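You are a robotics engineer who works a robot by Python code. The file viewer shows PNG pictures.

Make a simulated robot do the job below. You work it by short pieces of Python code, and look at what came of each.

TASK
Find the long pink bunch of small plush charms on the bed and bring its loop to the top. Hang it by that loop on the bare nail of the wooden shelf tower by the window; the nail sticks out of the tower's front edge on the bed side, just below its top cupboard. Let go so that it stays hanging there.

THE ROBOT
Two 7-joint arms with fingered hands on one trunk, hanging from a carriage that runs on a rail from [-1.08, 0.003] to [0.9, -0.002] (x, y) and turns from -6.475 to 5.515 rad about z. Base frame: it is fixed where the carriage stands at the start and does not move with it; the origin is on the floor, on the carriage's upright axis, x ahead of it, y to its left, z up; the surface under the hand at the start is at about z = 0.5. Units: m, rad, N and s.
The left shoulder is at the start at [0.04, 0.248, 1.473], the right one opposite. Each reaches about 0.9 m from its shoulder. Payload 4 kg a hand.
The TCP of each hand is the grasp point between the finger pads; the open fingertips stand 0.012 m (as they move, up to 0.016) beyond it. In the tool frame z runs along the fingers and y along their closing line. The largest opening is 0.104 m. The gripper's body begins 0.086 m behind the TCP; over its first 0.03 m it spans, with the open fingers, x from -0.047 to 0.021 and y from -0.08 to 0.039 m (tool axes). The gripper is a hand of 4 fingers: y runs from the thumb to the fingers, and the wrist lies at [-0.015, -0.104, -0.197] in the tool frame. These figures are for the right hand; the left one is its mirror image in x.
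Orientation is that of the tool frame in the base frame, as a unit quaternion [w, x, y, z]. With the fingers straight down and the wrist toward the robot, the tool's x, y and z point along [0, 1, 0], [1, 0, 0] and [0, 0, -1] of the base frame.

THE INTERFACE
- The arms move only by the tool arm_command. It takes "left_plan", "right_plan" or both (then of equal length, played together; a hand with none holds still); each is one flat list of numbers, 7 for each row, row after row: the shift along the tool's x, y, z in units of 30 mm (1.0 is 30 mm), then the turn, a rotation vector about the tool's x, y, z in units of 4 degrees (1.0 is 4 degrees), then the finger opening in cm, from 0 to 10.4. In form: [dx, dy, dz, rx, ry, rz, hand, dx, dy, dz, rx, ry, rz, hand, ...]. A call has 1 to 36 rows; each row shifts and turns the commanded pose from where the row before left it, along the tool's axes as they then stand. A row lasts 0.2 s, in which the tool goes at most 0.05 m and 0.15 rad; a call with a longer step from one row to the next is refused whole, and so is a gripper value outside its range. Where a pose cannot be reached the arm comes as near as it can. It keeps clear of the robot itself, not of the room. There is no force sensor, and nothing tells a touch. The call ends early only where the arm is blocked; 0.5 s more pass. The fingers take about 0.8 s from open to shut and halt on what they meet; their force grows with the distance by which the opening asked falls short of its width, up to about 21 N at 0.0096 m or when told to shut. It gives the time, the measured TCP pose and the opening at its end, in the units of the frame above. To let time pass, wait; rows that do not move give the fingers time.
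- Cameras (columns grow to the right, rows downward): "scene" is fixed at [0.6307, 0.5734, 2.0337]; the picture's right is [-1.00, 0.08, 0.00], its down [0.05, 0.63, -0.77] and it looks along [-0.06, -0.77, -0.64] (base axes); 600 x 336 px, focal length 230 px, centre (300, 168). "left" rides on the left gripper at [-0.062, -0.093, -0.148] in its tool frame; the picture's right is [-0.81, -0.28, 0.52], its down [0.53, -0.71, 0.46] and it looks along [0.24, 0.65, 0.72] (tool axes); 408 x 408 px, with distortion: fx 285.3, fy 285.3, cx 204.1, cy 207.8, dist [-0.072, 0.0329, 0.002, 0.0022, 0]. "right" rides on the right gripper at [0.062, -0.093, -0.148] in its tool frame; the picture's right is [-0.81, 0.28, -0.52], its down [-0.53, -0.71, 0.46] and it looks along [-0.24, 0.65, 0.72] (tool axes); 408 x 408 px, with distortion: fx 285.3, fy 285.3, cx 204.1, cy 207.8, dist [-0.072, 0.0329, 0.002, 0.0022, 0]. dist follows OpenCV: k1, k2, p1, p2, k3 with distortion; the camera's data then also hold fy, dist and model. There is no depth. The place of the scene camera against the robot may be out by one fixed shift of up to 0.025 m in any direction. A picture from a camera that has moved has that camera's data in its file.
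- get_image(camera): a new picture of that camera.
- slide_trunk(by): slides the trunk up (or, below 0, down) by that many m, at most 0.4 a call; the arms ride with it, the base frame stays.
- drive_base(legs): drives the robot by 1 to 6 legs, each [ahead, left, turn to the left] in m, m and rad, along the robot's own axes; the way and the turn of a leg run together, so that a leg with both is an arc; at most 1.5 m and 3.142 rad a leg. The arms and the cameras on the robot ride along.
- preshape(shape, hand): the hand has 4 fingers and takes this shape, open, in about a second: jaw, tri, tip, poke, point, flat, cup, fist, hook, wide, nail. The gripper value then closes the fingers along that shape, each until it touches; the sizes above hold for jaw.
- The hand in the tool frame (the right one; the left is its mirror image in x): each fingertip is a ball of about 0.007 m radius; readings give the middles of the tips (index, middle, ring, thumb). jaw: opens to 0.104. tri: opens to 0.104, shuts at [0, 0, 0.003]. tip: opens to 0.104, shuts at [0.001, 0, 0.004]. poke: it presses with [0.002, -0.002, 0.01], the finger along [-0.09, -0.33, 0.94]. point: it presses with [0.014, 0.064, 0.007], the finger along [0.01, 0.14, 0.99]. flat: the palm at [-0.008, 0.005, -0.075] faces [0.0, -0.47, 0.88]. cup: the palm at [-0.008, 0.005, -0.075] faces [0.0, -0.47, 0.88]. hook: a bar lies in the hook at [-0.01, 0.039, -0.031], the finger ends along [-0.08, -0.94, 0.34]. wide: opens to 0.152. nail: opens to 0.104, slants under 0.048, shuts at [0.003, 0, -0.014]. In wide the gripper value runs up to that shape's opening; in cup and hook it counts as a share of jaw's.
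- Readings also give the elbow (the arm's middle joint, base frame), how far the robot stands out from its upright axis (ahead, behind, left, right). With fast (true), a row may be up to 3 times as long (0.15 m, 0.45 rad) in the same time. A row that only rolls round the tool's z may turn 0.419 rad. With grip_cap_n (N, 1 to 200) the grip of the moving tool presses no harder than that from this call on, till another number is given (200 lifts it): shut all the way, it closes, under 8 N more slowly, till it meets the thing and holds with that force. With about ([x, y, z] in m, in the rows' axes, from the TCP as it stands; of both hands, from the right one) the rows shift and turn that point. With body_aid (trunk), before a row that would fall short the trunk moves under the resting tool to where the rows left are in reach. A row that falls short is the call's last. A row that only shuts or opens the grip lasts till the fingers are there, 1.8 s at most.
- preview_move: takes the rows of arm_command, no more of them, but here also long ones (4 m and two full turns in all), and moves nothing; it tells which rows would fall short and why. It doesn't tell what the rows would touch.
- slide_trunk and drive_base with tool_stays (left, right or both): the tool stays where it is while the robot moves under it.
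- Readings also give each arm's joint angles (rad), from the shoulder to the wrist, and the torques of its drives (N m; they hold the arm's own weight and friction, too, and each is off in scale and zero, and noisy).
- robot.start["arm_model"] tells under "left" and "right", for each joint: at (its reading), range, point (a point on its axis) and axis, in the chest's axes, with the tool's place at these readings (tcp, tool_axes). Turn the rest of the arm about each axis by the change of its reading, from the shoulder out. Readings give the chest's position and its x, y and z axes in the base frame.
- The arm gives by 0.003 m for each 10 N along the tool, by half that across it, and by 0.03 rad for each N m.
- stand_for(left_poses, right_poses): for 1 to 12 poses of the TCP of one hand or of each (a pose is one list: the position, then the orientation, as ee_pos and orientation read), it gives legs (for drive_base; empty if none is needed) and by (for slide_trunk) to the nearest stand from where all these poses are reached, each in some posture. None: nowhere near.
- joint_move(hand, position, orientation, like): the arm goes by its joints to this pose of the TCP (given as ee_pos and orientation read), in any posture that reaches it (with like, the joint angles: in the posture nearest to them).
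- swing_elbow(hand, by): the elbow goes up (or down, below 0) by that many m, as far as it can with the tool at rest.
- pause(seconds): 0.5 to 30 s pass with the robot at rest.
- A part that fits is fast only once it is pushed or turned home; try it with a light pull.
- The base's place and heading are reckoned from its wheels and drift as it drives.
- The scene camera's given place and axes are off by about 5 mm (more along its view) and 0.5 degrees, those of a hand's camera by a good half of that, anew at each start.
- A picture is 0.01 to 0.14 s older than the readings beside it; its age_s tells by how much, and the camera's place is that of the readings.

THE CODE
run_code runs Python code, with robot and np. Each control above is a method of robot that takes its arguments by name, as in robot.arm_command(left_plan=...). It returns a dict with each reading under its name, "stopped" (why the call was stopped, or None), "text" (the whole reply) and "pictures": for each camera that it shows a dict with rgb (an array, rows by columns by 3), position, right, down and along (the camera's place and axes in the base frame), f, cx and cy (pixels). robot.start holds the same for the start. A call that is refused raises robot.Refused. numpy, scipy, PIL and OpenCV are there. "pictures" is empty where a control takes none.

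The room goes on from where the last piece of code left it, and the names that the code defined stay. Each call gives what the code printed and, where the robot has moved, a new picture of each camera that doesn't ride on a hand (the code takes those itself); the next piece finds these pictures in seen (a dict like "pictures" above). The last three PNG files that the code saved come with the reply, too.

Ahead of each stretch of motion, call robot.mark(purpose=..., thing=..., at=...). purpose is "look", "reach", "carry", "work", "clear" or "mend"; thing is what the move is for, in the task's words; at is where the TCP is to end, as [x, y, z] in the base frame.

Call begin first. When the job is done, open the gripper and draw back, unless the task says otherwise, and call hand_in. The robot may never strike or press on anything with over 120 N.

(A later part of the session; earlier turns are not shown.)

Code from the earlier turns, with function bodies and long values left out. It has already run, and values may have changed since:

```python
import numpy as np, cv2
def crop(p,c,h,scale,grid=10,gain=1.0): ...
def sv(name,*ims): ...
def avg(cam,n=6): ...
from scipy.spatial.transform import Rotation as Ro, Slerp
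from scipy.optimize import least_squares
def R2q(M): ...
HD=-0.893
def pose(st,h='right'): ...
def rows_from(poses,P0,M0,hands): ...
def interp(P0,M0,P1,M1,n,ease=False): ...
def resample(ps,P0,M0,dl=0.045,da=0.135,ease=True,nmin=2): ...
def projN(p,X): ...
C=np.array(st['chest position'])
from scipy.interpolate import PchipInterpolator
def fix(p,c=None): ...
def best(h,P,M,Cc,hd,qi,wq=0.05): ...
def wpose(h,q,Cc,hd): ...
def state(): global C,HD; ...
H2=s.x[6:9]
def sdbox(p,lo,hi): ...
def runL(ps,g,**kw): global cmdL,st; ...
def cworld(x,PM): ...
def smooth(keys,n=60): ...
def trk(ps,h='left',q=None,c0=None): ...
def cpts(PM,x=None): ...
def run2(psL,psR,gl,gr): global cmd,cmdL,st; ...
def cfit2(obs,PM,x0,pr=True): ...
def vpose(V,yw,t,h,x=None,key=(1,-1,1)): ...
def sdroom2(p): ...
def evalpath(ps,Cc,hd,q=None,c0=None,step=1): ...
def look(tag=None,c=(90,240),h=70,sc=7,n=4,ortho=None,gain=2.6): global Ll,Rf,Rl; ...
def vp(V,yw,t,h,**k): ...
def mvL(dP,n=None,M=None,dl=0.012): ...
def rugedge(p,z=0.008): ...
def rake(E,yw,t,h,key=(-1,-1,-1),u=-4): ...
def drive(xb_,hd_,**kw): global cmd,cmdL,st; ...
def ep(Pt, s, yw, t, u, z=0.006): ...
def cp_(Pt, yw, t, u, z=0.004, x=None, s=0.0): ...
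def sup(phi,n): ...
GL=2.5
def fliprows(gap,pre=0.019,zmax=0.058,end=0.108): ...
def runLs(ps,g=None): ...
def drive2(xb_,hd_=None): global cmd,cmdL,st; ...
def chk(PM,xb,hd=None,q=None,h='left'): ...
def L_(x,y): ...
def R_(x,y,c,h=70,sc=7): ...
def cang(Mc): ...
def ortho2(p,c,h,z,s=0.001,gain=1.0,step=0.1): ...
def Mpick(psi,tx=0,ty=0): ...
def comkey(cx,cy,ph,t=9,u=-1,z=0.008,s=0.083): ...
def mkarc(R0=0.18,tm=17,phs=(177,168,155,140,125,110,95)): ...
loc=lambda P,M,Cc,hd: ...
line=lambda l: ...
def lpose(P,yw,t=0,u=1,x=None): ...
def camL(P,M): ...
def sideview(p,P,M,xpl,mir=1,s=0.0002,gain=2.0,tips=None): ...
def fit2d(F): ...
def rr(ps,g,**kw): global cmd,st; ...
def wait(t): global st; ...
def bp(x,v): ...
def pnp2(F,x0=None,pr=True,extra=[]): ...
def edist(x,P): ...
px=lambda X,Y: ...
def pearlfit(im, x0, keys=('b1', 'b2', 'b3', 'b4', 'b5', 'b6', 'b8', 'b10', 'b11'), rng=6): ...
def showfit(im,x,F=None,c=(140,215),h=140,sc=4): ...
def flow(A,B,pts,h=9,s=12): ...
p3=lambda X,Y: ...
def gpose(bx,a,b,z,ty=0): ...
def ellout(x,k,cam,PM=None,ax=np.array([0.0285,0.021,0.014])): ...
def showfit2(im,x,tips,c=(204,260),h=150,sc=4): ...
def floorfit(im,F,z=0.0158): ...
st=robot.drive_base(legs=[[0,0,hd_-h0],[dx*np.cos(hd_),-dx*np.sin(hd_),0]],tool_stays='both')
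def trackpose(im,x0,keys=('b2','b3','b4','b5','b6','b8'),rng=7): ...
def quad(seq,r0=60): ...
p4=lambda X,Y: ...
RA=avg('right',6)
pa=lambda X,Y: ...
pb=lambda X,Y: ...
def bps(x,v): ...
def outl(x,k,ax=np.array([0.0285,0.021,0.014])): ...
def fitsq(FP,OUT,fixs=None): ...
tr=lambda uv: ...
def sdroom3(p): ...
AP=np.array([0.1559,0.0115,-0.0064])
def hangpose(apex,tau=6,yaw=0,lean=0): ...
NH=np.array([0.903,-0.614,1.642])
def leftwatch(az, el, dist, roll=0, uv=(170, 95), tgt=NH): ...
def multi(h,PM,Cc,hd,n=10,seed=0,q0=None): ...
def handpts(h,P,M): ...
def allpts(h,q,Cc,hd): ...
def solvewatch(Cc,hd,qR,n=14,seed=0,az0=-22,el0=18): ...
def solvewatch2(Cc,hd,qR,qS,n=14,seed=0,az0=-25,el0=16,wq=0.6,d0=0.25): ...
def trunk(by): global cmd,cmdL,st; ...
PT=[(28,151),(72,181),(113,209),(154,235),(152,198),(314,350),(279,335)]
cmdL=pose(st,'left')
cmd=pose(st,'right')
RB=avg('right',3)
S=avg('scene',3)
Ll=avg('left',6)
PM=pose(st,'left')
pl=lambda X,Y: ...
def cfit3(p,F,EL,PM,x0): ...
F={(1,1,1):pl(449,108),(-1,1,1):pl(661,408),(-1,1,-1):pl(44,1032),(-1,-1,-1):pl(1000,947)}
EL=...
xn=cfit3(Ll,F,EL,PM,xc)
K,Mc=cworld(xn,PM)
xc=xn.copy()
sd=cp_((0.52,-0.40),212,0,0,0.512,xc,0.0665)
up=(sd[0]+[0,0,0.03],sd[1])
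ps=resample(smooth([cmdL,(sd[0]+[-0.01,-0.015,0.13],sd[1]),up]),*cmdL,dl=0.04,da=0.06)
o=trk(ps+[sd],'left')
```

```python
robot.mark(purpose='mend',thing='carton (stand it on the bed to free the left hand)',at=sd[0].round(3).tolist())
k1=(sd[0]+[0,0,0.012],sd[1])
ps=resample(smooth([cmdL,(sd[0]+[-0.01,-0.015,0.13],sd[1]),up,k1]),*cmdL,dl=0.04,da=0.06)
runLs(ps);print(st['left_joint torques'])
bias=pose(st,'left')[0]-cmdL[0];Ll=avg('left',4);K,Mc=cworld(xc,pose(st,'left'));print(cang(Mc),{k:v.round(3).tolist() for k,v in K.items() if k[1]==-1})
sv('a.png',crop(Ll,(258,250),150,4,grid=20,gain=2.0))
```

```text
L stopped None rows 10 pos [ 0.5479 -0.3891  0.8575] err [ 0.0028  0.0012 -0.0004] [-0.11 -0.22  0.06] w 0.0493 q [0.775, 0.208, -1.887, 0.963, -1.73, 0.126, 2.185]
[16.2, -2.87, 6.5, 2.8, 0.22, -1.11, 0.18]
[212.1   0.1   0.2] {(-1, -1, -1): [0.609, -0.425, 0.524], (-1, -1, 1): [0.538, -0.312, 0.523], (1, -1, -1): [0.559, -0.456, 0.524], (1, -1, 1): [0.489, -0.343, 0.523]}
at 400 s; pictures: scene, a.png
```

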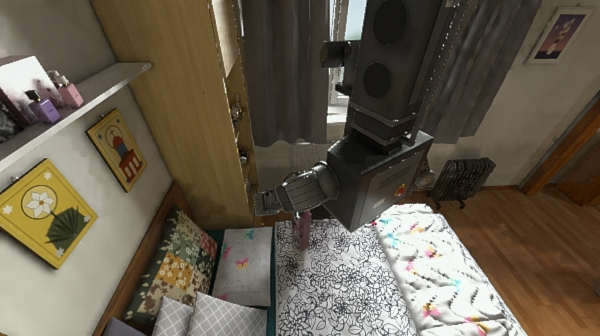

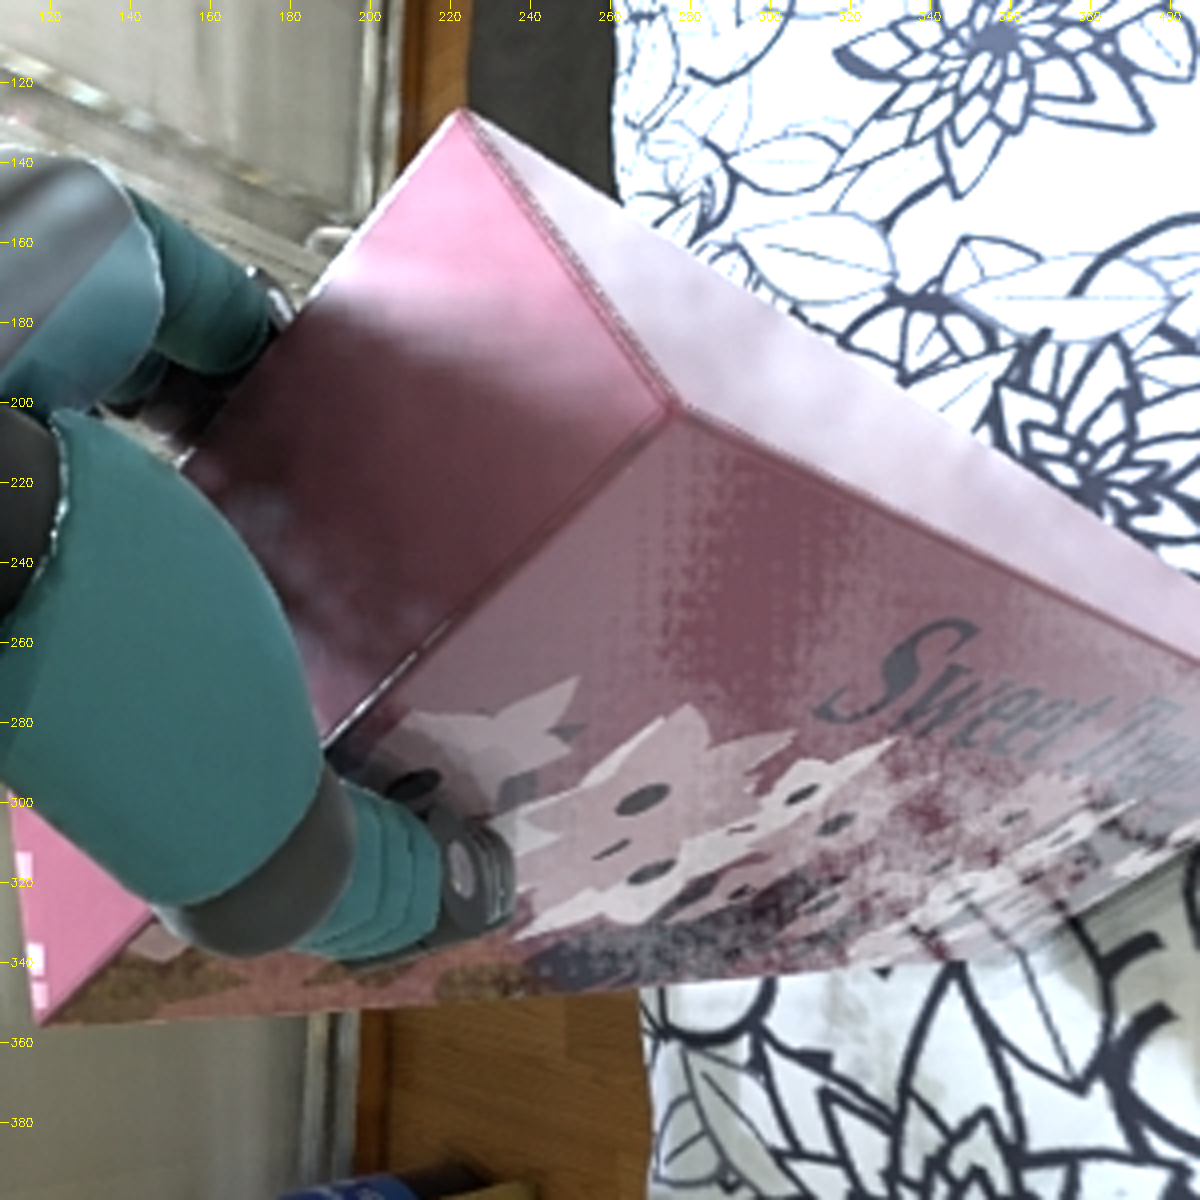

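```python
k=(cmdL[0]+[0,0,-0.014],cmdL[1])
runL(interp(*cmdL,*k,3,ease=True),GL);print(st['left_joint torques'],st['left_fingertips'])
La=avg('left',2)
runL([k,k],7.2);print(st['left_joint torques'],st['left_fingertips']);state()
Ll=avg('left',1);Lb=avg('left',2)
sv('a.png',crop(La,(258,250),150,3,grid=20,gain=2.0),crop(Lb,(258,250),150,3,grid=20,gain=2.0))
```

```text
L stopped None rows 3 pos [ 0.5485 -0.3926  0.8463] err [ 0.0034 -0.0023  0.0024] [-0.25 -0.27 -0.05] w 0.0494 q [0.709, 0.178, -1.785, 0.873, -1.492, 0.155, 1.847]
[9.85, -2.02, 3.64, 2.93, 0.27, 0.03, 0.22] [[-0.0064, 0.0331, 0.004], [0.0109, 0.0329, 0.0047], [0.0287, 0.0318, -0.0003], [0.0008, -0.0367, 0.0038]]
L stopped None rows 2 pos [ 0.5479 -0.3896  0.8425] err [ 0.0028  0.0007 -0.0014] [-0.   -0.28 -0.03] w 0.0728 q [0.696, 0.173, -1.773, 0.859, -1.48, 0.162, 1.82]
[13.33, -2.14, 4.57, 2.43, 0.08, -0.47, 0.19] [[-0.0064, 0.0438, 0.0031], [0.0108, 0.0437, 0.0033], [0.0271, 0.0426, -0.0002], [-0.0001, -0.0444, 0.003]]
at 404 s; pictures: scene, a.png
```

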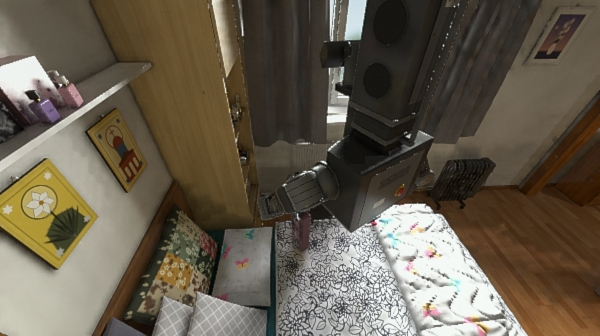

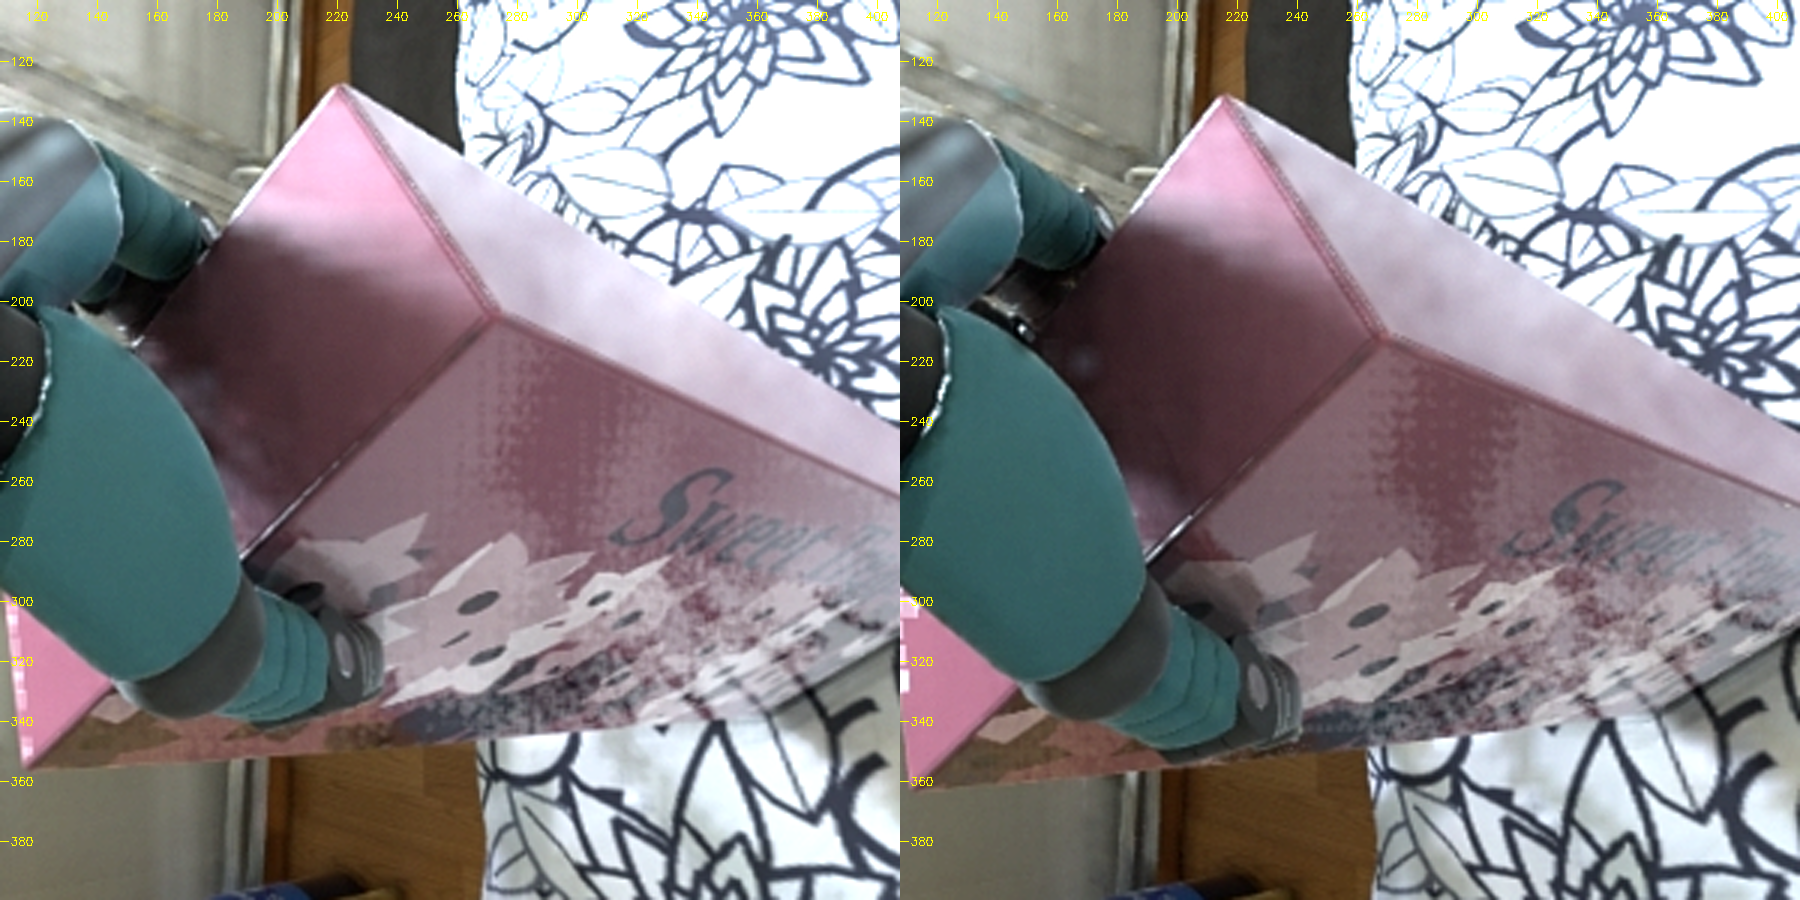

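```python
pl3=lambda X,Y:(108+(X-900)/3-0.5,100+Y/3-0.5)
F={(1,1,1):pl3(1226,92),(-1,1,1):pl3(1384,339),(-1,1,-1):pl3(915,792),(-1,-1,-1):pl3(1640,719)}
EL=[((1,1,1),(1,-1,1),pl3(1797,432)),((-1,1,1),(-1,-1,1),pl3(1797,503)),((-1,1,-1),(-1,-1,-1),pl3(1400,748)),((-1,-1,-1),(-1,-1,1),pl3(1790,637))]
PM=pose(st,'left')
def cfit4(p,F,EL,PM,x0):
    def f(x):
        K,_=cworld(x,PM);r=[(projN(p,np.array([K[k] for k in F]))-np.array(list(F.values()))).ravel()]
        for a,b,uv in EL:
            L=projN(p,K[a]+(K[b]-K[a])*np.linspace(0,1,400)[:,None]);i=np.argmin(np.linalg.norm(L-uv,axis=1));i=min(max(i,1),398);t=L[i+1]-L[i-1];t/=np.linalg.norm(t);w=np.array(uv)-L[i];r.append([t[0]*w[1]-t[1]*w[0]])
        return np.concatenate(r)
    s=least_squares(f,x0);print('depth %.4f off %.4f ga %.1f rx %.1f rz %.1f y %.4f'%(s.x[0],s.x[1],*np.degrees(s.x[2:5]),s.x[5]),'res',s.fun.round(1));return s.x
xn=cfit4(Lb,F,EL,PM,xc);K,Mc=cworld(xn,PM);print(cang(Mc),{k:v.round(3).tolist() for k,v in K.items() if k[1]==-1})
cc=np.mean(list(K.values()),axis=0);print('centre',cc,[round(float((PM[0]+PM[1]@t_-cc)@Mc[:,1]),4) for t_ in st['left_fingertips']])
CARTON=(cc,Mc)
```

```text
depth 0.0390 off 0.0031 ga 18.2 rx -1.3 rz -2.3 y 0.0035 res [ 0.   1.1  0.8 -0.7 -1.6 -0.   3.3 -1.2 -1.8 -1.2  1.2  1.1]
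[211.2   0.    0.4] {(-1, -1, -1): [0.61, -0.429, 0.513], (-1, -1, 1): [0.541, -0.315, 0.512], (1, -1, -1): [0.56, -0.459, 0.513], (1, -1, 1): [0.491, -0.345, 0.512]}
centre [ 0.5499 -0.386   0.6968] [0.0469, 0.0476, 0.0473, -0.0409]
at 404 s; pictures: none, as the robot has not moved
```

```python
qR0=np.array(st['right_joint angles']);qL0=np.array(st['left_joint angles'])
def jpath(h,W,n=80):
    W=np.array(W,float);s=np.r_[0,np.cumsum(np.linalg.norm(np.diff(W,axis=0),axis=1))];f=PchipInterpolator(s,W)
    c0=cmd if h=='right' else cmdL;P0,M0=wpose(h,W[0],C,HD)[:2];dP=c0[0]-P0;dR=Ro.from_matrix(c0[1]@M0.T).as_rotvec()
    return [(lambda P,M,t:(P+dP*(1-t),Ro.from_rotvec(dR*(1-t)).as_matrix()@M))(*wpose(h,f(t*s[-1]),C,HD)[:2],t) for t in np.arange(1,n+1)/n]
def cartd(A,r): 
    cc,Mc=CARTON;return (sdbox((A-cc)@Mc,[-H2[2],-H2[0],-H2[1]],[H2[2],H2[0],H2[1]])-r).min()
def rpts(q,Cc=None,hd=None):
    P,M,A,r=allpts('right',q,C if Cc is None else Cc,HD if hd is None else hd)
    return P,M,np.vstack([A,[P+M@(AP*t) for t in(0.4,0.7,1,-0.45,-0.8)]]),np.r_[r,0.03,0.015,0.015,0.045,0.03]
WR=[qR0,[-0.4,0.55,-0.8,1.8,2.45,0.35,-0.6],[-0.45,0.4,-0.45,1.85,2.25,-0.15,-0.3],[-0.35,0.3,-0.3,1.85,1.6,-0.45,0.35],[-0.15,0.25,-0.25,1.85,0.8,-0.5,1.1],[0.05,0.2,-0.25,1.85,0.2,-0.55,1.7]]
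psR=resample(jpath('right',WR),*cmd,dl=0.04,da=0.12);o=trk(psR,'right');print(len(psR))
for i in list(range(0,len(psR),2))+[len(psR)-1]:
    q,e=o[i];P,M,A,r=rpts(q);print(i,q.round(2),'%.2f'%e,P.round(2),'x',M[:,0].round(2),'z',M[:,2].round(2),'cart %.2f room %.2f'%(cartd(A,r),(sdroom3(A)-r).min()))
```

```text
23
0 [-0.17  0.75 -1.15  1.53  2.51  0.97 -0.76] 0.00 [ 0.22 -0.32  0.82] x [ 0.98 -0.13  0.15] z [ 0.15  0.01 -0.99] cart 0.11 room 0.19
2 [-0.25  0.7  -1.07  1.6   2.51  0.86 -0.77] 0.00 [ 0.27 -0.28  0.83] x [ 0.95 -0.15  0.29] z [ 0.3   0.11 -0.95] cart 0.07 room 0.22
4 [-0.29  0.67 -1.03  1.67  2.51  0.73 -0.72] 0.00 [ 0.33 -0.24  0.86] x [ 0.87 -0.19  0.45] z [ 0.49  0.21 -0.85] cart 0.07 room 0.26
6 [-0.29  0.65 -1.02  1.74  2.48  0.6  -0.6 ] 0.00 [ 0.39 -0.23  0.91] x [ 0.75 -0.26  0.62] z [ 0.67  0.26 -0.7 ] cart 0.09 room 0.28
8 [-0.31  0.62 -0.94  1.8   2.39  0.45 -0.46] 0.00 [ 0.45 -0.24  0.96] x [ 0.58 -0.31  0.75] z [ 0.81  0.27 -0.52] cart 0.07 room 0.32
10 [-0.37  0.56 -0.77  1.83  2.25  0.24 -0.31] 0.00 [ 0.48 -0.28  1.02] x [ 0.38 -0.33  0.86] z [ 0.92  0.25 -0.31] cart 0.08 room 0.37
12 [-0.45  0.42 -0.51  1.85  2.19 -0.05 -0.27] 0.00 [ 0.5  -0.32  1.08] x [ 0.17 -0.33  0.93] z [ 0.97  0.23 -0.09] cart 0.08 room 0.37
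14 [-0.34  0.48 -0.48  1.85  2.26 -0.23 -0.18] 0.00 [ 0.51 -0.36  1.14] x [ 0.05 -0.33  0.94] z [0.94 0.34 0.07] cart 0.11 room 0.40
16 [ 0.14  0.79 -0.91  1.85  2.41  0.12  0.02] 0.00 [ 0.53 -0.43  1.14] x [ 0.2  -0.31  0.93] z [ 0.94  0.32 -0.09] cart 0.12 room 0.37
18 [ 0.55  0.88 -1.26  1.85  2.56  0.4   0.13] 0.00 [ 0.54 -0.5   1.17] x [ 0.22 -0.3   0.93] z [ 0.97  0.16 -0.18] cart 0.15 room 0.34
20 [ 0.9   0.89 -1.54  1.85  2.65  0.63  0.27] 0.00 [ 0.55 -0.56  1.22] x [ 0.17 -0.28  0.94] z [ 0.98 -0.01 -0.18] cart 0.20 room 0.33
22 [ 1.08  0.88 -1.69  1.85  2.69  0.74  0.37] 0.00 [ 0.56 -0.59  1.25] x [ 0.12 -0.27  0.96] z [ 0.98 -0.1  -0.15] cart 0.24 room 0.33
22 [ 1.08  0.88 -1.69  1.85  2.69  0.74  0.37] 0.00 [ 0.56 -0.59  1.25] x [ 0.12 -0.27  0.96] z [ 0.98 -0.1  -0.15] cart 0.24 room 0.33
at 404 s; pictures: none, as the robot has not moved
```

```python
CH=np.array([0.55,0,C[2]]);HH=HD
hp=hangpose([0.911,-0.6145,1.648],yaw=-5)
qRa,e=best('right',*hp,CH,HH,[0.73,0.17,-0.51,1.67,0.18,-0.7,1.77],wq=0.05);print(qRa.round(2),e)
qS=np.array([1.6,0.2,-1.7,1.3,-1.9,0.7,1.4])
oF=solvewatch2(CH,HH,qRa,qS,n=12,az0=-18,el0=18,wq=0.5,d0=0.25)
print()
oS=solvewatch2(CH,HH,qRa,oF[0][1],n=10,az0=-68,el0=12,wq=0.9,d0=0.26)
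```

```text
[ 0.65  0.1  -0.48  1.69 -0.02 -0.72  1.83] 5.241475007531456e-05
   c1.3 q[2.24, -0.05, -1.97, 1.34, -2.33, 1.06, 0.18] az-27 el27 d0.26 uv[72. 90.] cl0.07 ca0.06 P[ 0.75 -0.67  1.68]
   c2.4 q[2.01, -0.17, -1.6, 1.12, -2.38, 1.34, 1.27] az-37 el23 d0.25 uv[342.  75.] cl0.12 ca0.06 P[ 0.75 -0.65  1.7 ]
   c2.6 q[2.15, -0.02, -1.64, 1.16, -2.0, 1.15, 2.6] az-43 el14 d0.25 uv[341. 342.] cl0.07 ca0.08 P[ 0.79 -0.62  1.69]
   c3.5 q[2.33, -0.13, -1.91, 1.21, -2.43, 1.4, 2.57] az-44 el16 d0.26 uv[342.  71.] cl0.06 ca0.11 P[ 0.82 -0.58  1.79]

   c0.3 q[2.36, 0.39, -2.13, 1.98, -2.4, 1.38, 0.34] az-68 el13 d0.26 uv[315. 283.] cl0.06 ca0.06 P[ 0.9  -0.51  1.61]
   c1.5 q[1.95, 0.36, -1.46, 1.8, -2.52, 1.04, 1.55] az-70 el18 d0.26 uv[341.  91.] cl0.12 ca0.06 P[ 0.77 -0.56  1.73]
   c1.7 q[2.25, 0.3, -1.74, 1.66, -2.12, 0.95, 2.15] az-69 el14 d0.26 uv[341. 223.] cl0.07 ca0.06 P[ 0.81 -0.57  1.7 ]
   c1.8 q[2.51, 0.52, -2.2, 2.12, -2.38, 0.9, 0.8] az-80 el14 d0.29 uv[289. 222.] cl0.07 ca0.06 P[ 0.86 -0.5   1.62]
at 404 s; pictures: none, as the robot has not moved
```

```python
qF=oF[0][1]
oS=solvewatch2(CH,HH,qRa,np.array([1.95,0.15,-1.9,1.6,-2.2,0.8,0.5]),n=10,az0=-65,el0=14,wq=1.6,d0=0.32,seed=3)
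qSv=oS[0][1]
k1=(cmdL[0]+[0,0,0.075],cmdL[1]);q1=trk([k1],'left')[-1][0];print(q1.round(2))
cL=cmdL;cmdL=k1;path=jpath('left',[q1,0.55*q1+0.45*qSv+[-0.1,0.05,0,0.35,-0.15,0.1,0.1],qSv]);cmdL=cL
psL=resample(interp(*cmdL,*k1,6)+path,*cmdL,dl=0.045,da=0.13);oL=trk(psL,'left');print(len(psL))
_,_,AR,rR=rpts(qR0)
for i in list(range(0,len(psL),3))+[len(psL)-1]:
    q,e=oL[i];P,M,A,r=allpts('left',q,C,HD);print(i,q.round(2),'%.2f'%e,P.round(2),'cart %.2f room %.2f R %.2f'%(cartd(A,r),(sdroom3(A)-r).min(),(np.linalg.norm(A[:,None]-AR[None],axis=2)-r[:,None]-rR[None]).min()))
P,M,A,r=allpts('left',oL[-1][0],CH,HH);print('at tower',(sdroom3(A)-r).min(),A[1])
```

```text
c1.8 q[2.02, 0.35, -1.39, 1.86, -2.23, 1.2, 1.11] az-66 el26 d0.32 uv[326.  75.] cl0.16 ca0.06 P[ 0.73 -0.52  1.74]
   c3.2 q[2.52, 0.26, -2.14, 1.86, -2.44, 1.56, 0.86] az-68 el24 d0.32 uv[107. 348.] cl0.08 ca0.10 P[ 0.9  -0.49  1.75]
   c4.1 q[1.81, 0.49, -1.08, 1.84, -1.89, 1.34, 1.3] az-84 el23 d0.32 uv[343. 233.] cl0.13 ca0.06 P[ 0.81 -0.49  1.71]
   c4.6 q[2.48, -0.0, -1.84, 1.3, -1.44, 1.31, 1.34] az-56 el33 d0.32 uv[320. 216.] cl0.13 ca0.06 P[ 0.77 -0.55  1.72]
[ 0.67  0.37 -1.55  1.27 -2.2   0.39  2.42]
24
0 [ 0.75  0.22 -1.83  0.98 -1.77  0.15  2.18] 0.01 [ 0.55 -0.39  0.86] cart -0.01 room 0.24 R 0.12
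3 [ 0.8   0.38 -1.65  1.4  -2.24  0.41  2.46] 0.00 [ 0.53 -0.41  0.97] cart 0.08 room 0.34 R 0.16
6 [ 0.99  0.4  -1.66  1.65 -2.31  0.54  2.36] 0.00 [ 0.49 -0.45  1.09] cart 0.20 room 0.39 R 0.24
9 [ 1.2   0.41 -1.66  1.83 -2.35  0.66  2.22] 0.00 [ 0.48 -0.48  1.21] cart 0.31 room 0.40 R 0.30
12 [ 1.43  0.41 -1.67  1.89 -2.34  0.77  2.04] 0.00 [ 0.52 -0.52  1.31] cart 0.40 room 0.37 R 0.39
15 [ 1.67  0.41 -1.66  1.88 -2.29  0.87  1.82] 0.00 [ 0.55 -0.55  1.43] cart 0.49 room 0.34 R 0.43
18 [ 1.91  0.4  -1.63  1.88 -2.23  0.96  1.57] 0.00 [ 0.56 -0.56  1.56] cart 0.61 room 0.32 R 0.45
21 [ 2.13  0.38 -1.59  1.86 -2.16  1.04  1.31] 0.00 [ 0.54 -0.54  1.69] cart 0.72 room 0.35 R 0.47
23 [ 2.21  0.37 -1.57  1.86 -2.13  1.06  1.21] 0.00 [ 0.53 -0.52  1.74] cart 0.76 room 0.36 R 0.47
at tower 0.1564248240760759 [ 0.9876 -0.0831  1.7305]
at 404 s; pictures: none, as the robot has not moved
```

```python
kT=hangpose([0.33,-0.37,1.27],tau=22,yaw=-8);print(kT[0])
kM=(np.array([0.22,-0.33,0.95]),Slerp([0,1],Ro.from_matrix([cmd[1],kT[1]]))(0.35).as_matrix())
psR=resample(smooth([cmd,kM,kT]),*cmd,dl=0.035,da=0.085);n=len(psL);m=n-len(psR);print(len(psR),m)
psR2=[cmd]*m+psR;oR=trk(psR2,'right');mn=[]
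for i in range(n):
    _,_,A,r=rpts(oR[i][0]);_,_,B,rb=allpts('left',oL[i][0],C,HD)
    mn.append(((np.linalg.norm(A[:,None]-B[None],axis=2)-r[:,None]-rb[None]).min(),(sdroom3(A)-r).min(),cartd(A,r),oR[i][1]))
mn=np.array(mn);print(mn[:,:3].min(0).round(3),mn[:,3].max(),oR[-1][0].round(2))
gl=np.r_[9.5,np.full(3,9.5),np.linspace(9,4,n-4)]
pv=robot.preview_move(right_plan=rows_from(psR2,*cmd,0.0),left_plan=rows_from(psL,*cmdL,gl))['text'];print(pv[:100])
if pv.startswith('every') and mn[:,:3].min()>0.06:
    robot.mark(purpose='carry',thing='bunch of plush charms (bring its loop to the top)',at=kT[0].round(3).tolist())
    run2(psL,psR2,gl,0.0);print(st['right_fingertips'],st['time'])
    RB=avg('right',3);print(flow(RA,RB,PT));Ll=avg('left',2)
    sv('a.png',crop(RB,(204,204),204,2,grid=40,gain=1.3),crop(Ll,(204,204),204,2,grid=40,gain=1.3))
```

```text
[ 0.2801 -0.363   1.1219]
15 9
[0.116 0.189 0.118] 0.0006576325512615916 [-0.52  1.27 -0.88  2.13  1.57  0.99  0.44]
every row is in reach
left fingertips at the last pose, as now bent (base frame): [[0.538, -0.54, 1.
left stopped None [ 0.5262 -0.5213  1.7362] err [ 0.0011  0.0007 -0.0001] [-0.1 -0.  -0.1] w 0.0379 q [2.299, 0.365, -1.663, 1.855, -2.096, 0.993, 1.258] elb [0.7731, -0.0683, 1.7527]
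right stopped None [ 0.2804 -0.3637  1.1211] err [ 0.0003 -0.0007 -0.0008] [-0.  -0.1  0.3] w 0.031 q [-0.314, 1.304, -1.103, 2.128, 1.604, 1.045, 0.445] elb [-0.1253, -0.2942, 1.4323]
[[0.0057, 0.0332, 0.0042], [-0.0106, 0.0001, 0.0045], [-0.027, 0.0283, -0.0001], [0.0, -0.0314, 0.0028]] 409.0
[(6.5, 5.0, 0.64), (4.0, 3.0, 0.73), (4.25, 2.75, 0.57), (2.75, 2.0, 0.4), (-0.5, -0.75, 0.52), (1.75, 1.25, 0.58), (1.0, 1.75, 0.7)]
at 409 s; pictures: scene, a.png
```

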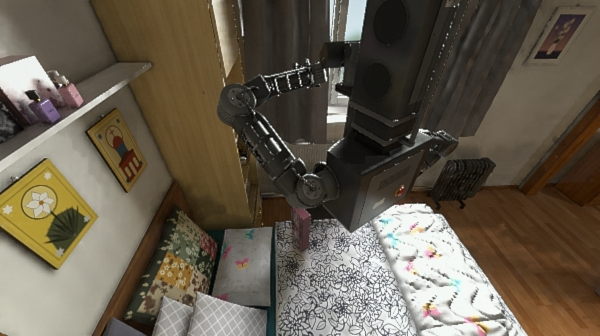

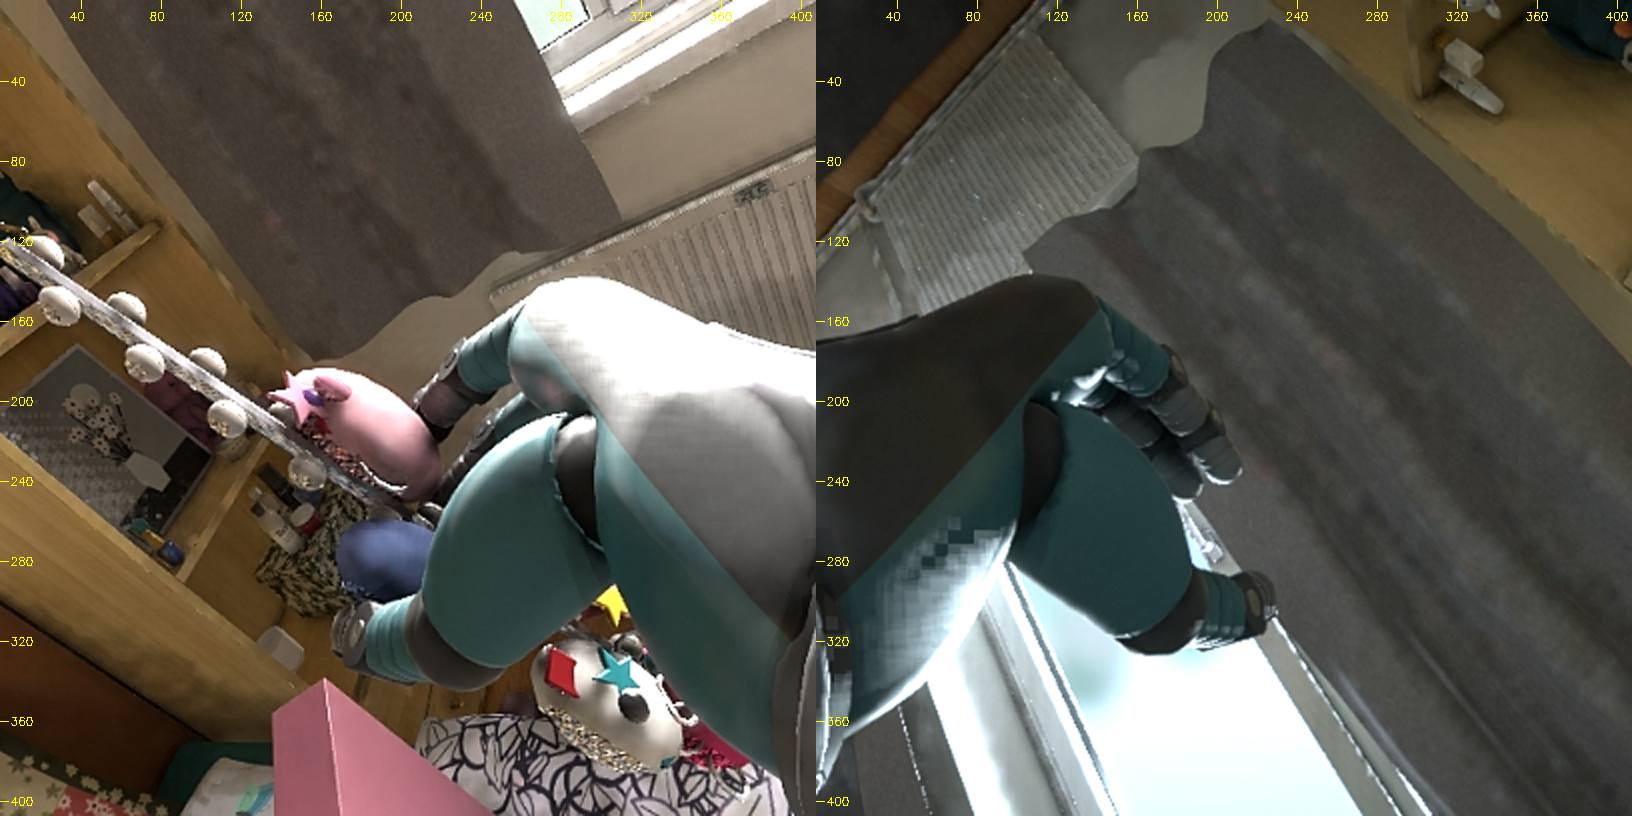

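```python
qR0=np.array(st['right_joint angles']);qL0=np.array(st['left_joint angles']);_,_,B,rb=allpts('left',qL0,C,HD)
dxs=0.55-st['robot x, y, heading'][0]
kP=hangpose([0.835-dxs,-0.612,1.64],yaw=-5)
qP,e=best('right',*kP,C,HD,[0.5,0.2,-0.4,1.9,0,-0.7,1.8],wq=0.05);print(qP.round(2),e)
for t in np.linspace(0,1,11):
    P,M,A,r=rpts(qR0+(qP-qR0)*t);u=(kP[0]-cmd[0]);u/=np.linalg.norm(u);w=P-cmd[0]
    print('%.1f'%t,P.round(2),'dev %.2f'%np.linalg.norm(w-u*(w@u)),'x',M[:,0].round(2),'cart %.2f room %.2f L %.2f'%(cartd(A,r),(sdroom3(A)-r).min(),(np.linalg.norm(A[:,None]-B[None],axis=2)-r[:,None]-rb[None]).min()))
ps=resample(smooth([cmd,(np.array([0.42,-0.55,1.3]),kP[1]),kP]),*cmd,dl=0.04,da=0.1);o=trk(ps,'right');print([q.round(2).tolist() for q,e in o[3::4]],o[-1][0].round(2))
fin_=hangpose([0.911-dxs,-0.6145,1.648],yaw=-5)
print(robot.preview_move(right_plan=rows_from(ps+interp(*kP,*fin_,3),*cmd,0.0))['text'][:400])
```

```text
[ 0.52  0.26 -0.4   1.9   0.11 -0.74  1.78] 2.6748703493826817e-05
0.0 [ 0.28 -0.36  1.12] dev 0.00 x [0.36 0.03 0.93] cart 0.24 room 0.44 L 0.42
0.1 [ 0.35 -0.37  1.15] dev 0.04 x [0.19 0.08 0.98] cart 0.19 room 0.48 L 0.37
0.2 [ 0.41 -0.37  1.19] dev 0.08 x [0.07 0.12 0.99] cart 0.17 room 0.49 L 0.32
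0.3 [ 0.46 -0.38  1.22] dev 0.10 x [-0.01  0.16  0.99] cart 0.19 room 0.45 L 0.28
0.4 [ 0.51 -0.39  1.25] dev 0.12 x [-0.04  0.2   0.98] cart 0.21 room 0.40 L 0.25
0.5 [ 0.55 -0.41  1.28] dev 0.12 x [-0.03  0.23  0.97] cart 0.24 room 0.36 L 0.22
0.6 [ 0.58 -0.44  1.31] dev 0.12 x [0.01 0.26 0.97] cart 0.28 room 0.32 L 0.18
0.7 [ 0.61 -0.48  1.35] dev 0.11 x [0.05 0.26 0.96] cart 0.32 room 0.28 L 0.15
0.8 [ 0.62 -0.52  1.39] dev 0.08 x [0.09 0.23 0.97] cart 0.37 room 0.27 L 0.12
0.9 [ 0.63 -0.57  1.44] dev 0.04 x [0.11 0.17 0.98] cart 0.42 room 0.25 L 0.11
1.0 [ 0.62 -0.61  1.48] dev 0.00 x [0.1  0.07 0.99] cart 0.45 room 0.25 L 0.06
[[-0.16, 1.38, -0.97, 2.18, 1.74, 0.88, 0.53], [0.1, 1.27, -0.82, 2.16, 1.99, 0.63, 0.45], [0.67, 1.08, -1.04, 2.1, 2.62, 0.61, -0.05], [1.61, 0.83, -1.82, 1.92, 2.92, 0.79, 0.16]] [ 1.75  0.77 -1.96  1.9   2.94  0.81  0.26]
every row is in reach
right fingertips at the last pose, as now bent (base frame): [[0.702, -0.647, 1.499], [0.703, -0.614, 1.48], [0.696, -0.643, 1.467], [0.706, -0.582, 1.489]]
at 409 s; pictures: scene
```

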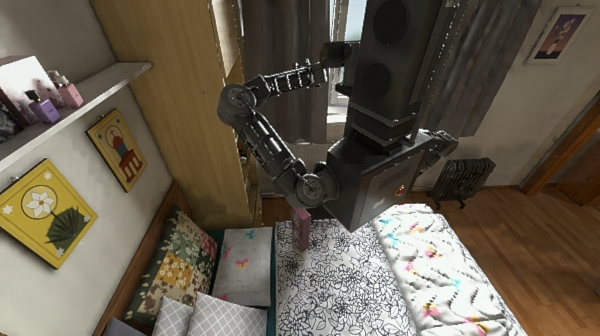

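```python
robot.mark(purpose='carry',thing='bunch of plush charms (up to the height of the nail)',at=kP[0].round(3).tolist())
try:
    st=robot.joint_move(hand='right',position=kP[0].tolist(),orientation=list(map(float,R2q(kP[1]))),like=qP.tolist());state();cmd=kP
    P,M=pose(st);print(st['stopped'],P-kP[0],np.degrees(Ro.from_matrix(M@kP[1].T).as_rotvec()).round(2),st['right_joint angles'],st['right_fingertips'],st['time'],C)
    RB=avg('right',3);print(flow(RA,RB,PT));Ll=avg('left',2)
    sv('a.png',crop(RB,(204,204),204,2,grid=40,gain=1.3),crop(Ll,(204,204),204,2,grid=40,gain=1.3))
except robot.Refused as e: print('refused',e)
```

```text
None [ 0.0004 -0.0013  0.0002] [-0.05  0.05 -0.05] [0.899, 0.695, -0.946, 1.906, -0.061, -0.738, 2.557] [[0.0057, 0.0332, 0.0042], [-0.0106, 0.0001, 0.0045], [-0.0283, 0.0275, -0.0013], [-0.0003, -0.0306, 0.0025]] 414.0 [0.3436 0.0016 1.5426]
[(5.75, 3.5, 0.62), (4.0, 3.0, 0.73), (3.5, 2.75, 0.57), (2.75, -1.25, 0.65), (-0.5, -1.0, 0.6), (4.25, 4.25, 0.59), (2.25, 2.25, 0.68)]
at 414 s; pictures: scene, a.png
```

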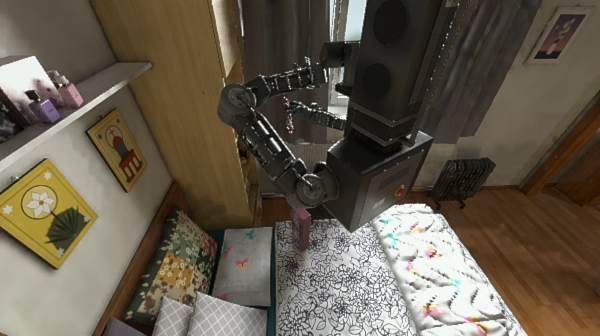

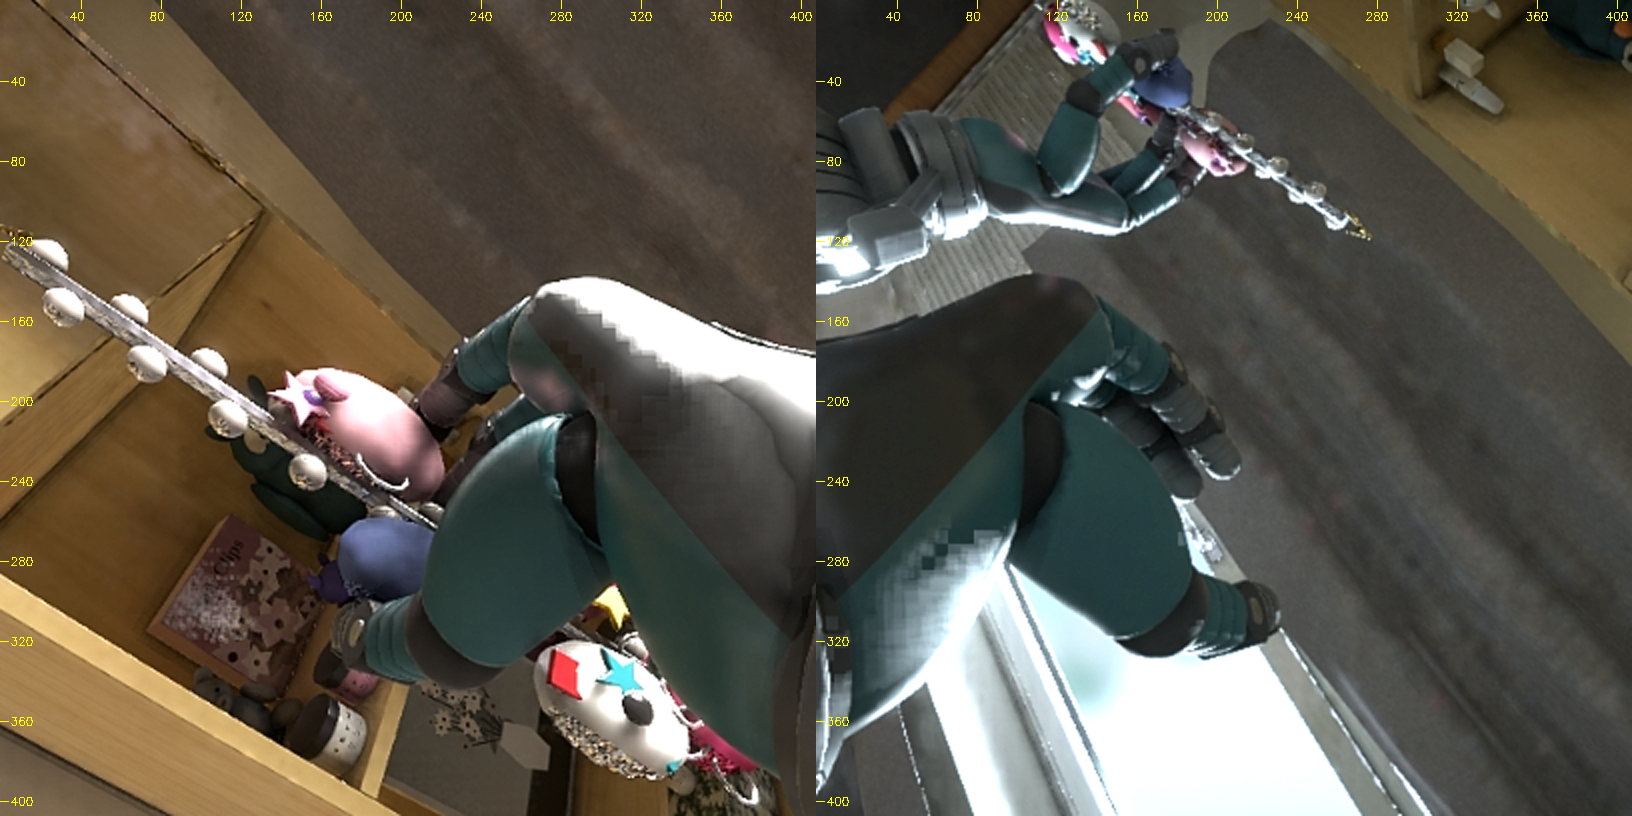

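```python
robot.mark(purpose='carry',thing='bunch of plush charms (to the nail of the shelf tower)',at=[0.83,-0.612,1.484])
drive(0.55,HD);cmdL=pose(st,'left');cmd=pose(st,'right');print(cmd[0],cmdL[0],st['right_fingertips'])
RB=avg('right',3);print(flow(RA,RB,PT));LS=avg('left',6);PMS=pose(st)
print(projN(LS,np.array([NH,[0.93,-0.615,1.64],cmd[0]+cmd[1]@AP])).round(1),projN(fix(RB),np.array([NH,[0.93,-0.615,1.64]])).round(1))
sv('a.png',crop(RB,(204,204),204,2,grid=40,gain=1.3),crop(LS,(204,204),204,2,grid=40,gain=1.3))
sv('b.png',crop(LS,(300,95),60,9,grid=10,gain=1.5))
```

```text
drive None [0.5523, -0.0012, -1.043] [ 0.5492 -0.0009  1.5423] [ 0.0005  0.0016 -0.0001] 415.8
[ 0.8288 -0.6129  1.4825] [ 0.7306 -0.5231  1.7359] [[0.0057, 0.0332, 0.0042], [-0.0106, 0.0001, 0.0045], [-0.0269, 0.0267, -0.0001], [0.0002, -0.0312, 0.0034]]
[(3.25, -0.25, 0.63), (3.0, 0.0, 0.77), (4.0, 1.5, 0.61), (3.75, -1.5, 0.65), (0.25, -1.5, 0.58), (3.75, 2.0, 0.6), (2.5, 1.25, 0.75)]
[[327.9  74.8]
 [349.5  54.7]
 [271.1 118.8]] [[-39.2 166.6]
 [-37.2 187.6]]
at 416 s; pictures: scene, a.png, b.png
```

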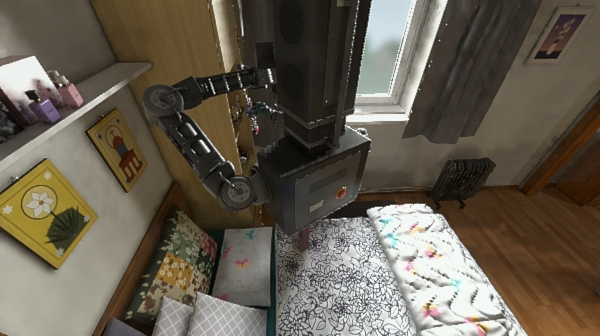

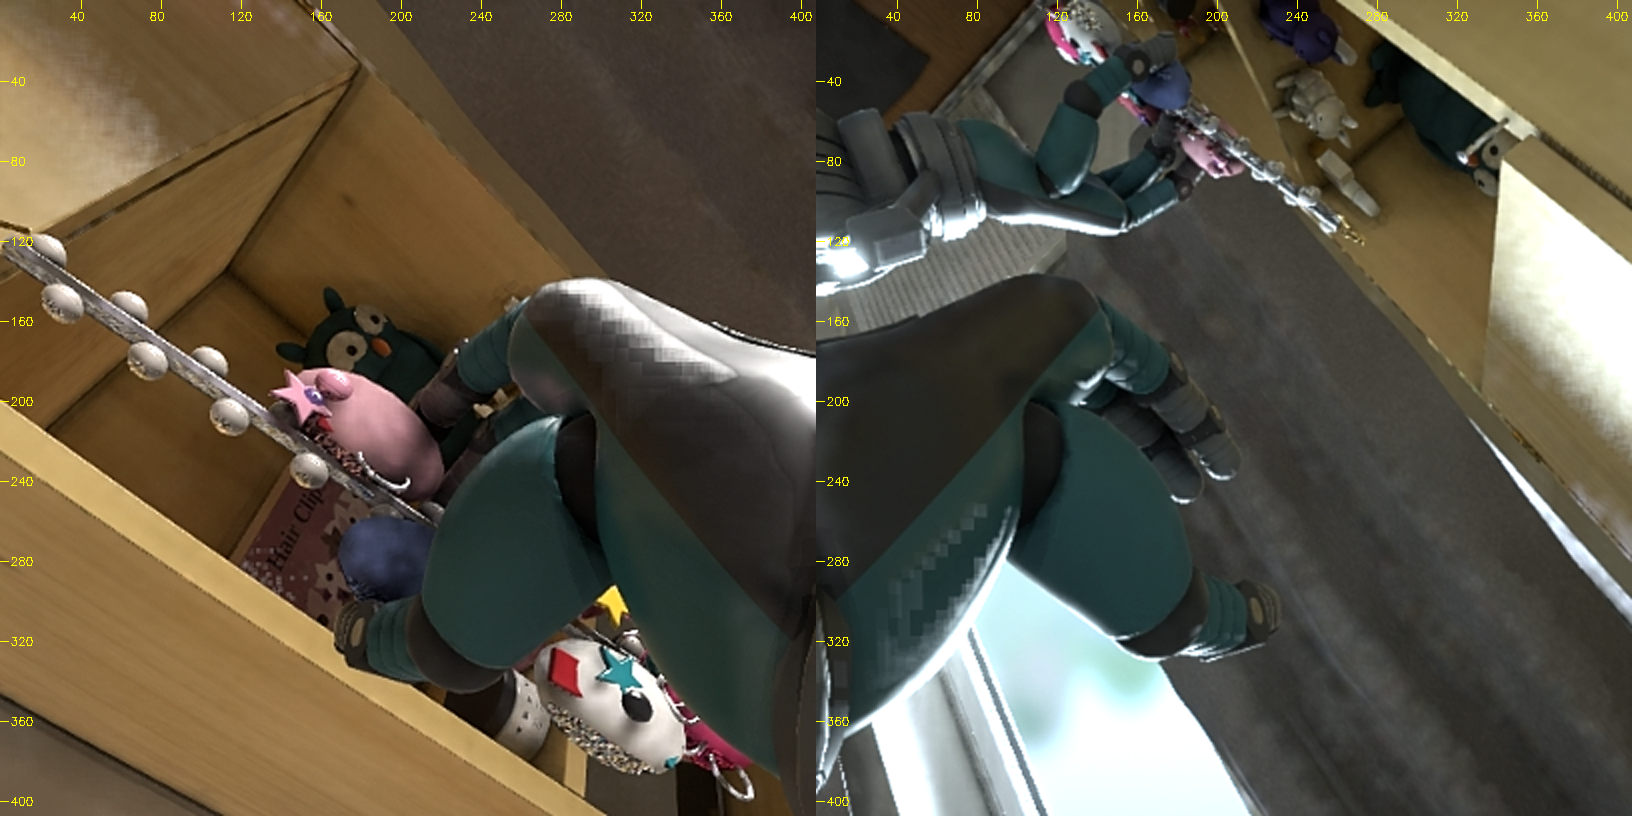

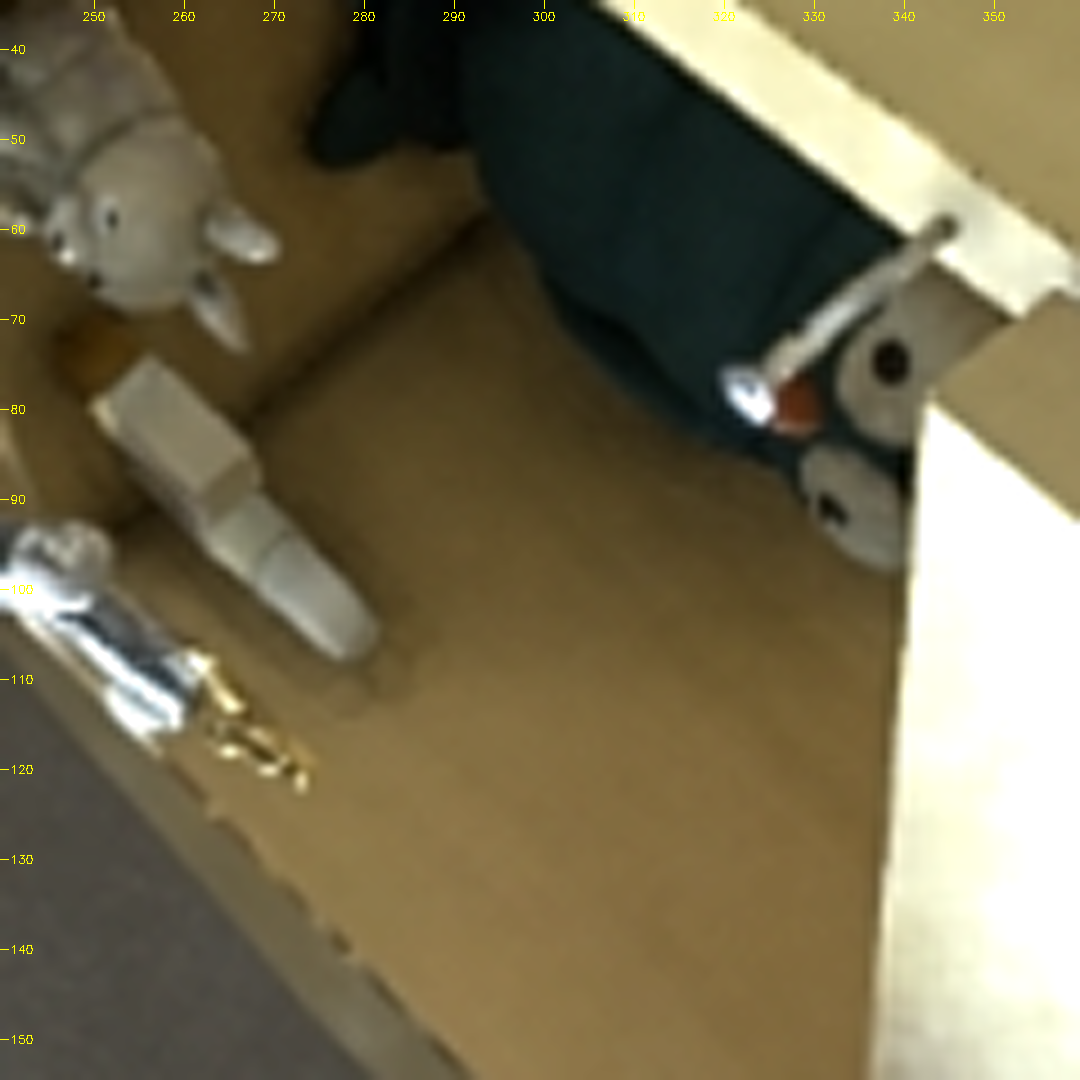

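```python
LS2=avg('left',10)
PMS2=pose(st)
print(LS2['position'],LS2['along'],LS2['right'],LS2['down'])
sv('a.png',cv2.resize(LS2['rgb'],None,fx=2,fy=2,interpolation=cv2.INTER_CUBIC))
sv('b.png',crop(LS2,(305,105),60,8,gain=1.2))
S=avg('scene',4)
sv('c.png',cv2.resize(S['rgb'],None,fx=2,fy=2,interpolation=cv2.INTER_CUBIC))
print(st['left_joint angles'],st['right_joint angles'])
ps=jpath('left',[st['left_joint angles'],qF]);ps=resample(ps,*cmdL)
print(len(ps),ps[-1][0]); print(robot.preview_move(left_plan=rows_from(ps,*cmdL,4.0))['text'])
```

```text
[ 0.7859 -0.3506  1.7783] [-0.1964 -0.902  -0.3845] [ 0.7522 -0.3902  0.5309] [-0.629  -0.185   0.7551]
[2.297, 0.367, -1.663, 1.855, -2.1, 0.991, 1.26] [0.897, 0.696, -0.946, 1.906, -0.061, -0.737, 2.557]
13 [ 0.7436 -0.667   1.6782]
every row is in reach
left fingertips at the last pose, as now bent (base frame): [[0.77, -0.677, 1.681], [0.768, -0.675, 1.664], [0.768, -0.67, 1.648], [0.716, -0.664, 1.681]]
at 416 s; pictures: scene, a.png, b.png, c.png
```

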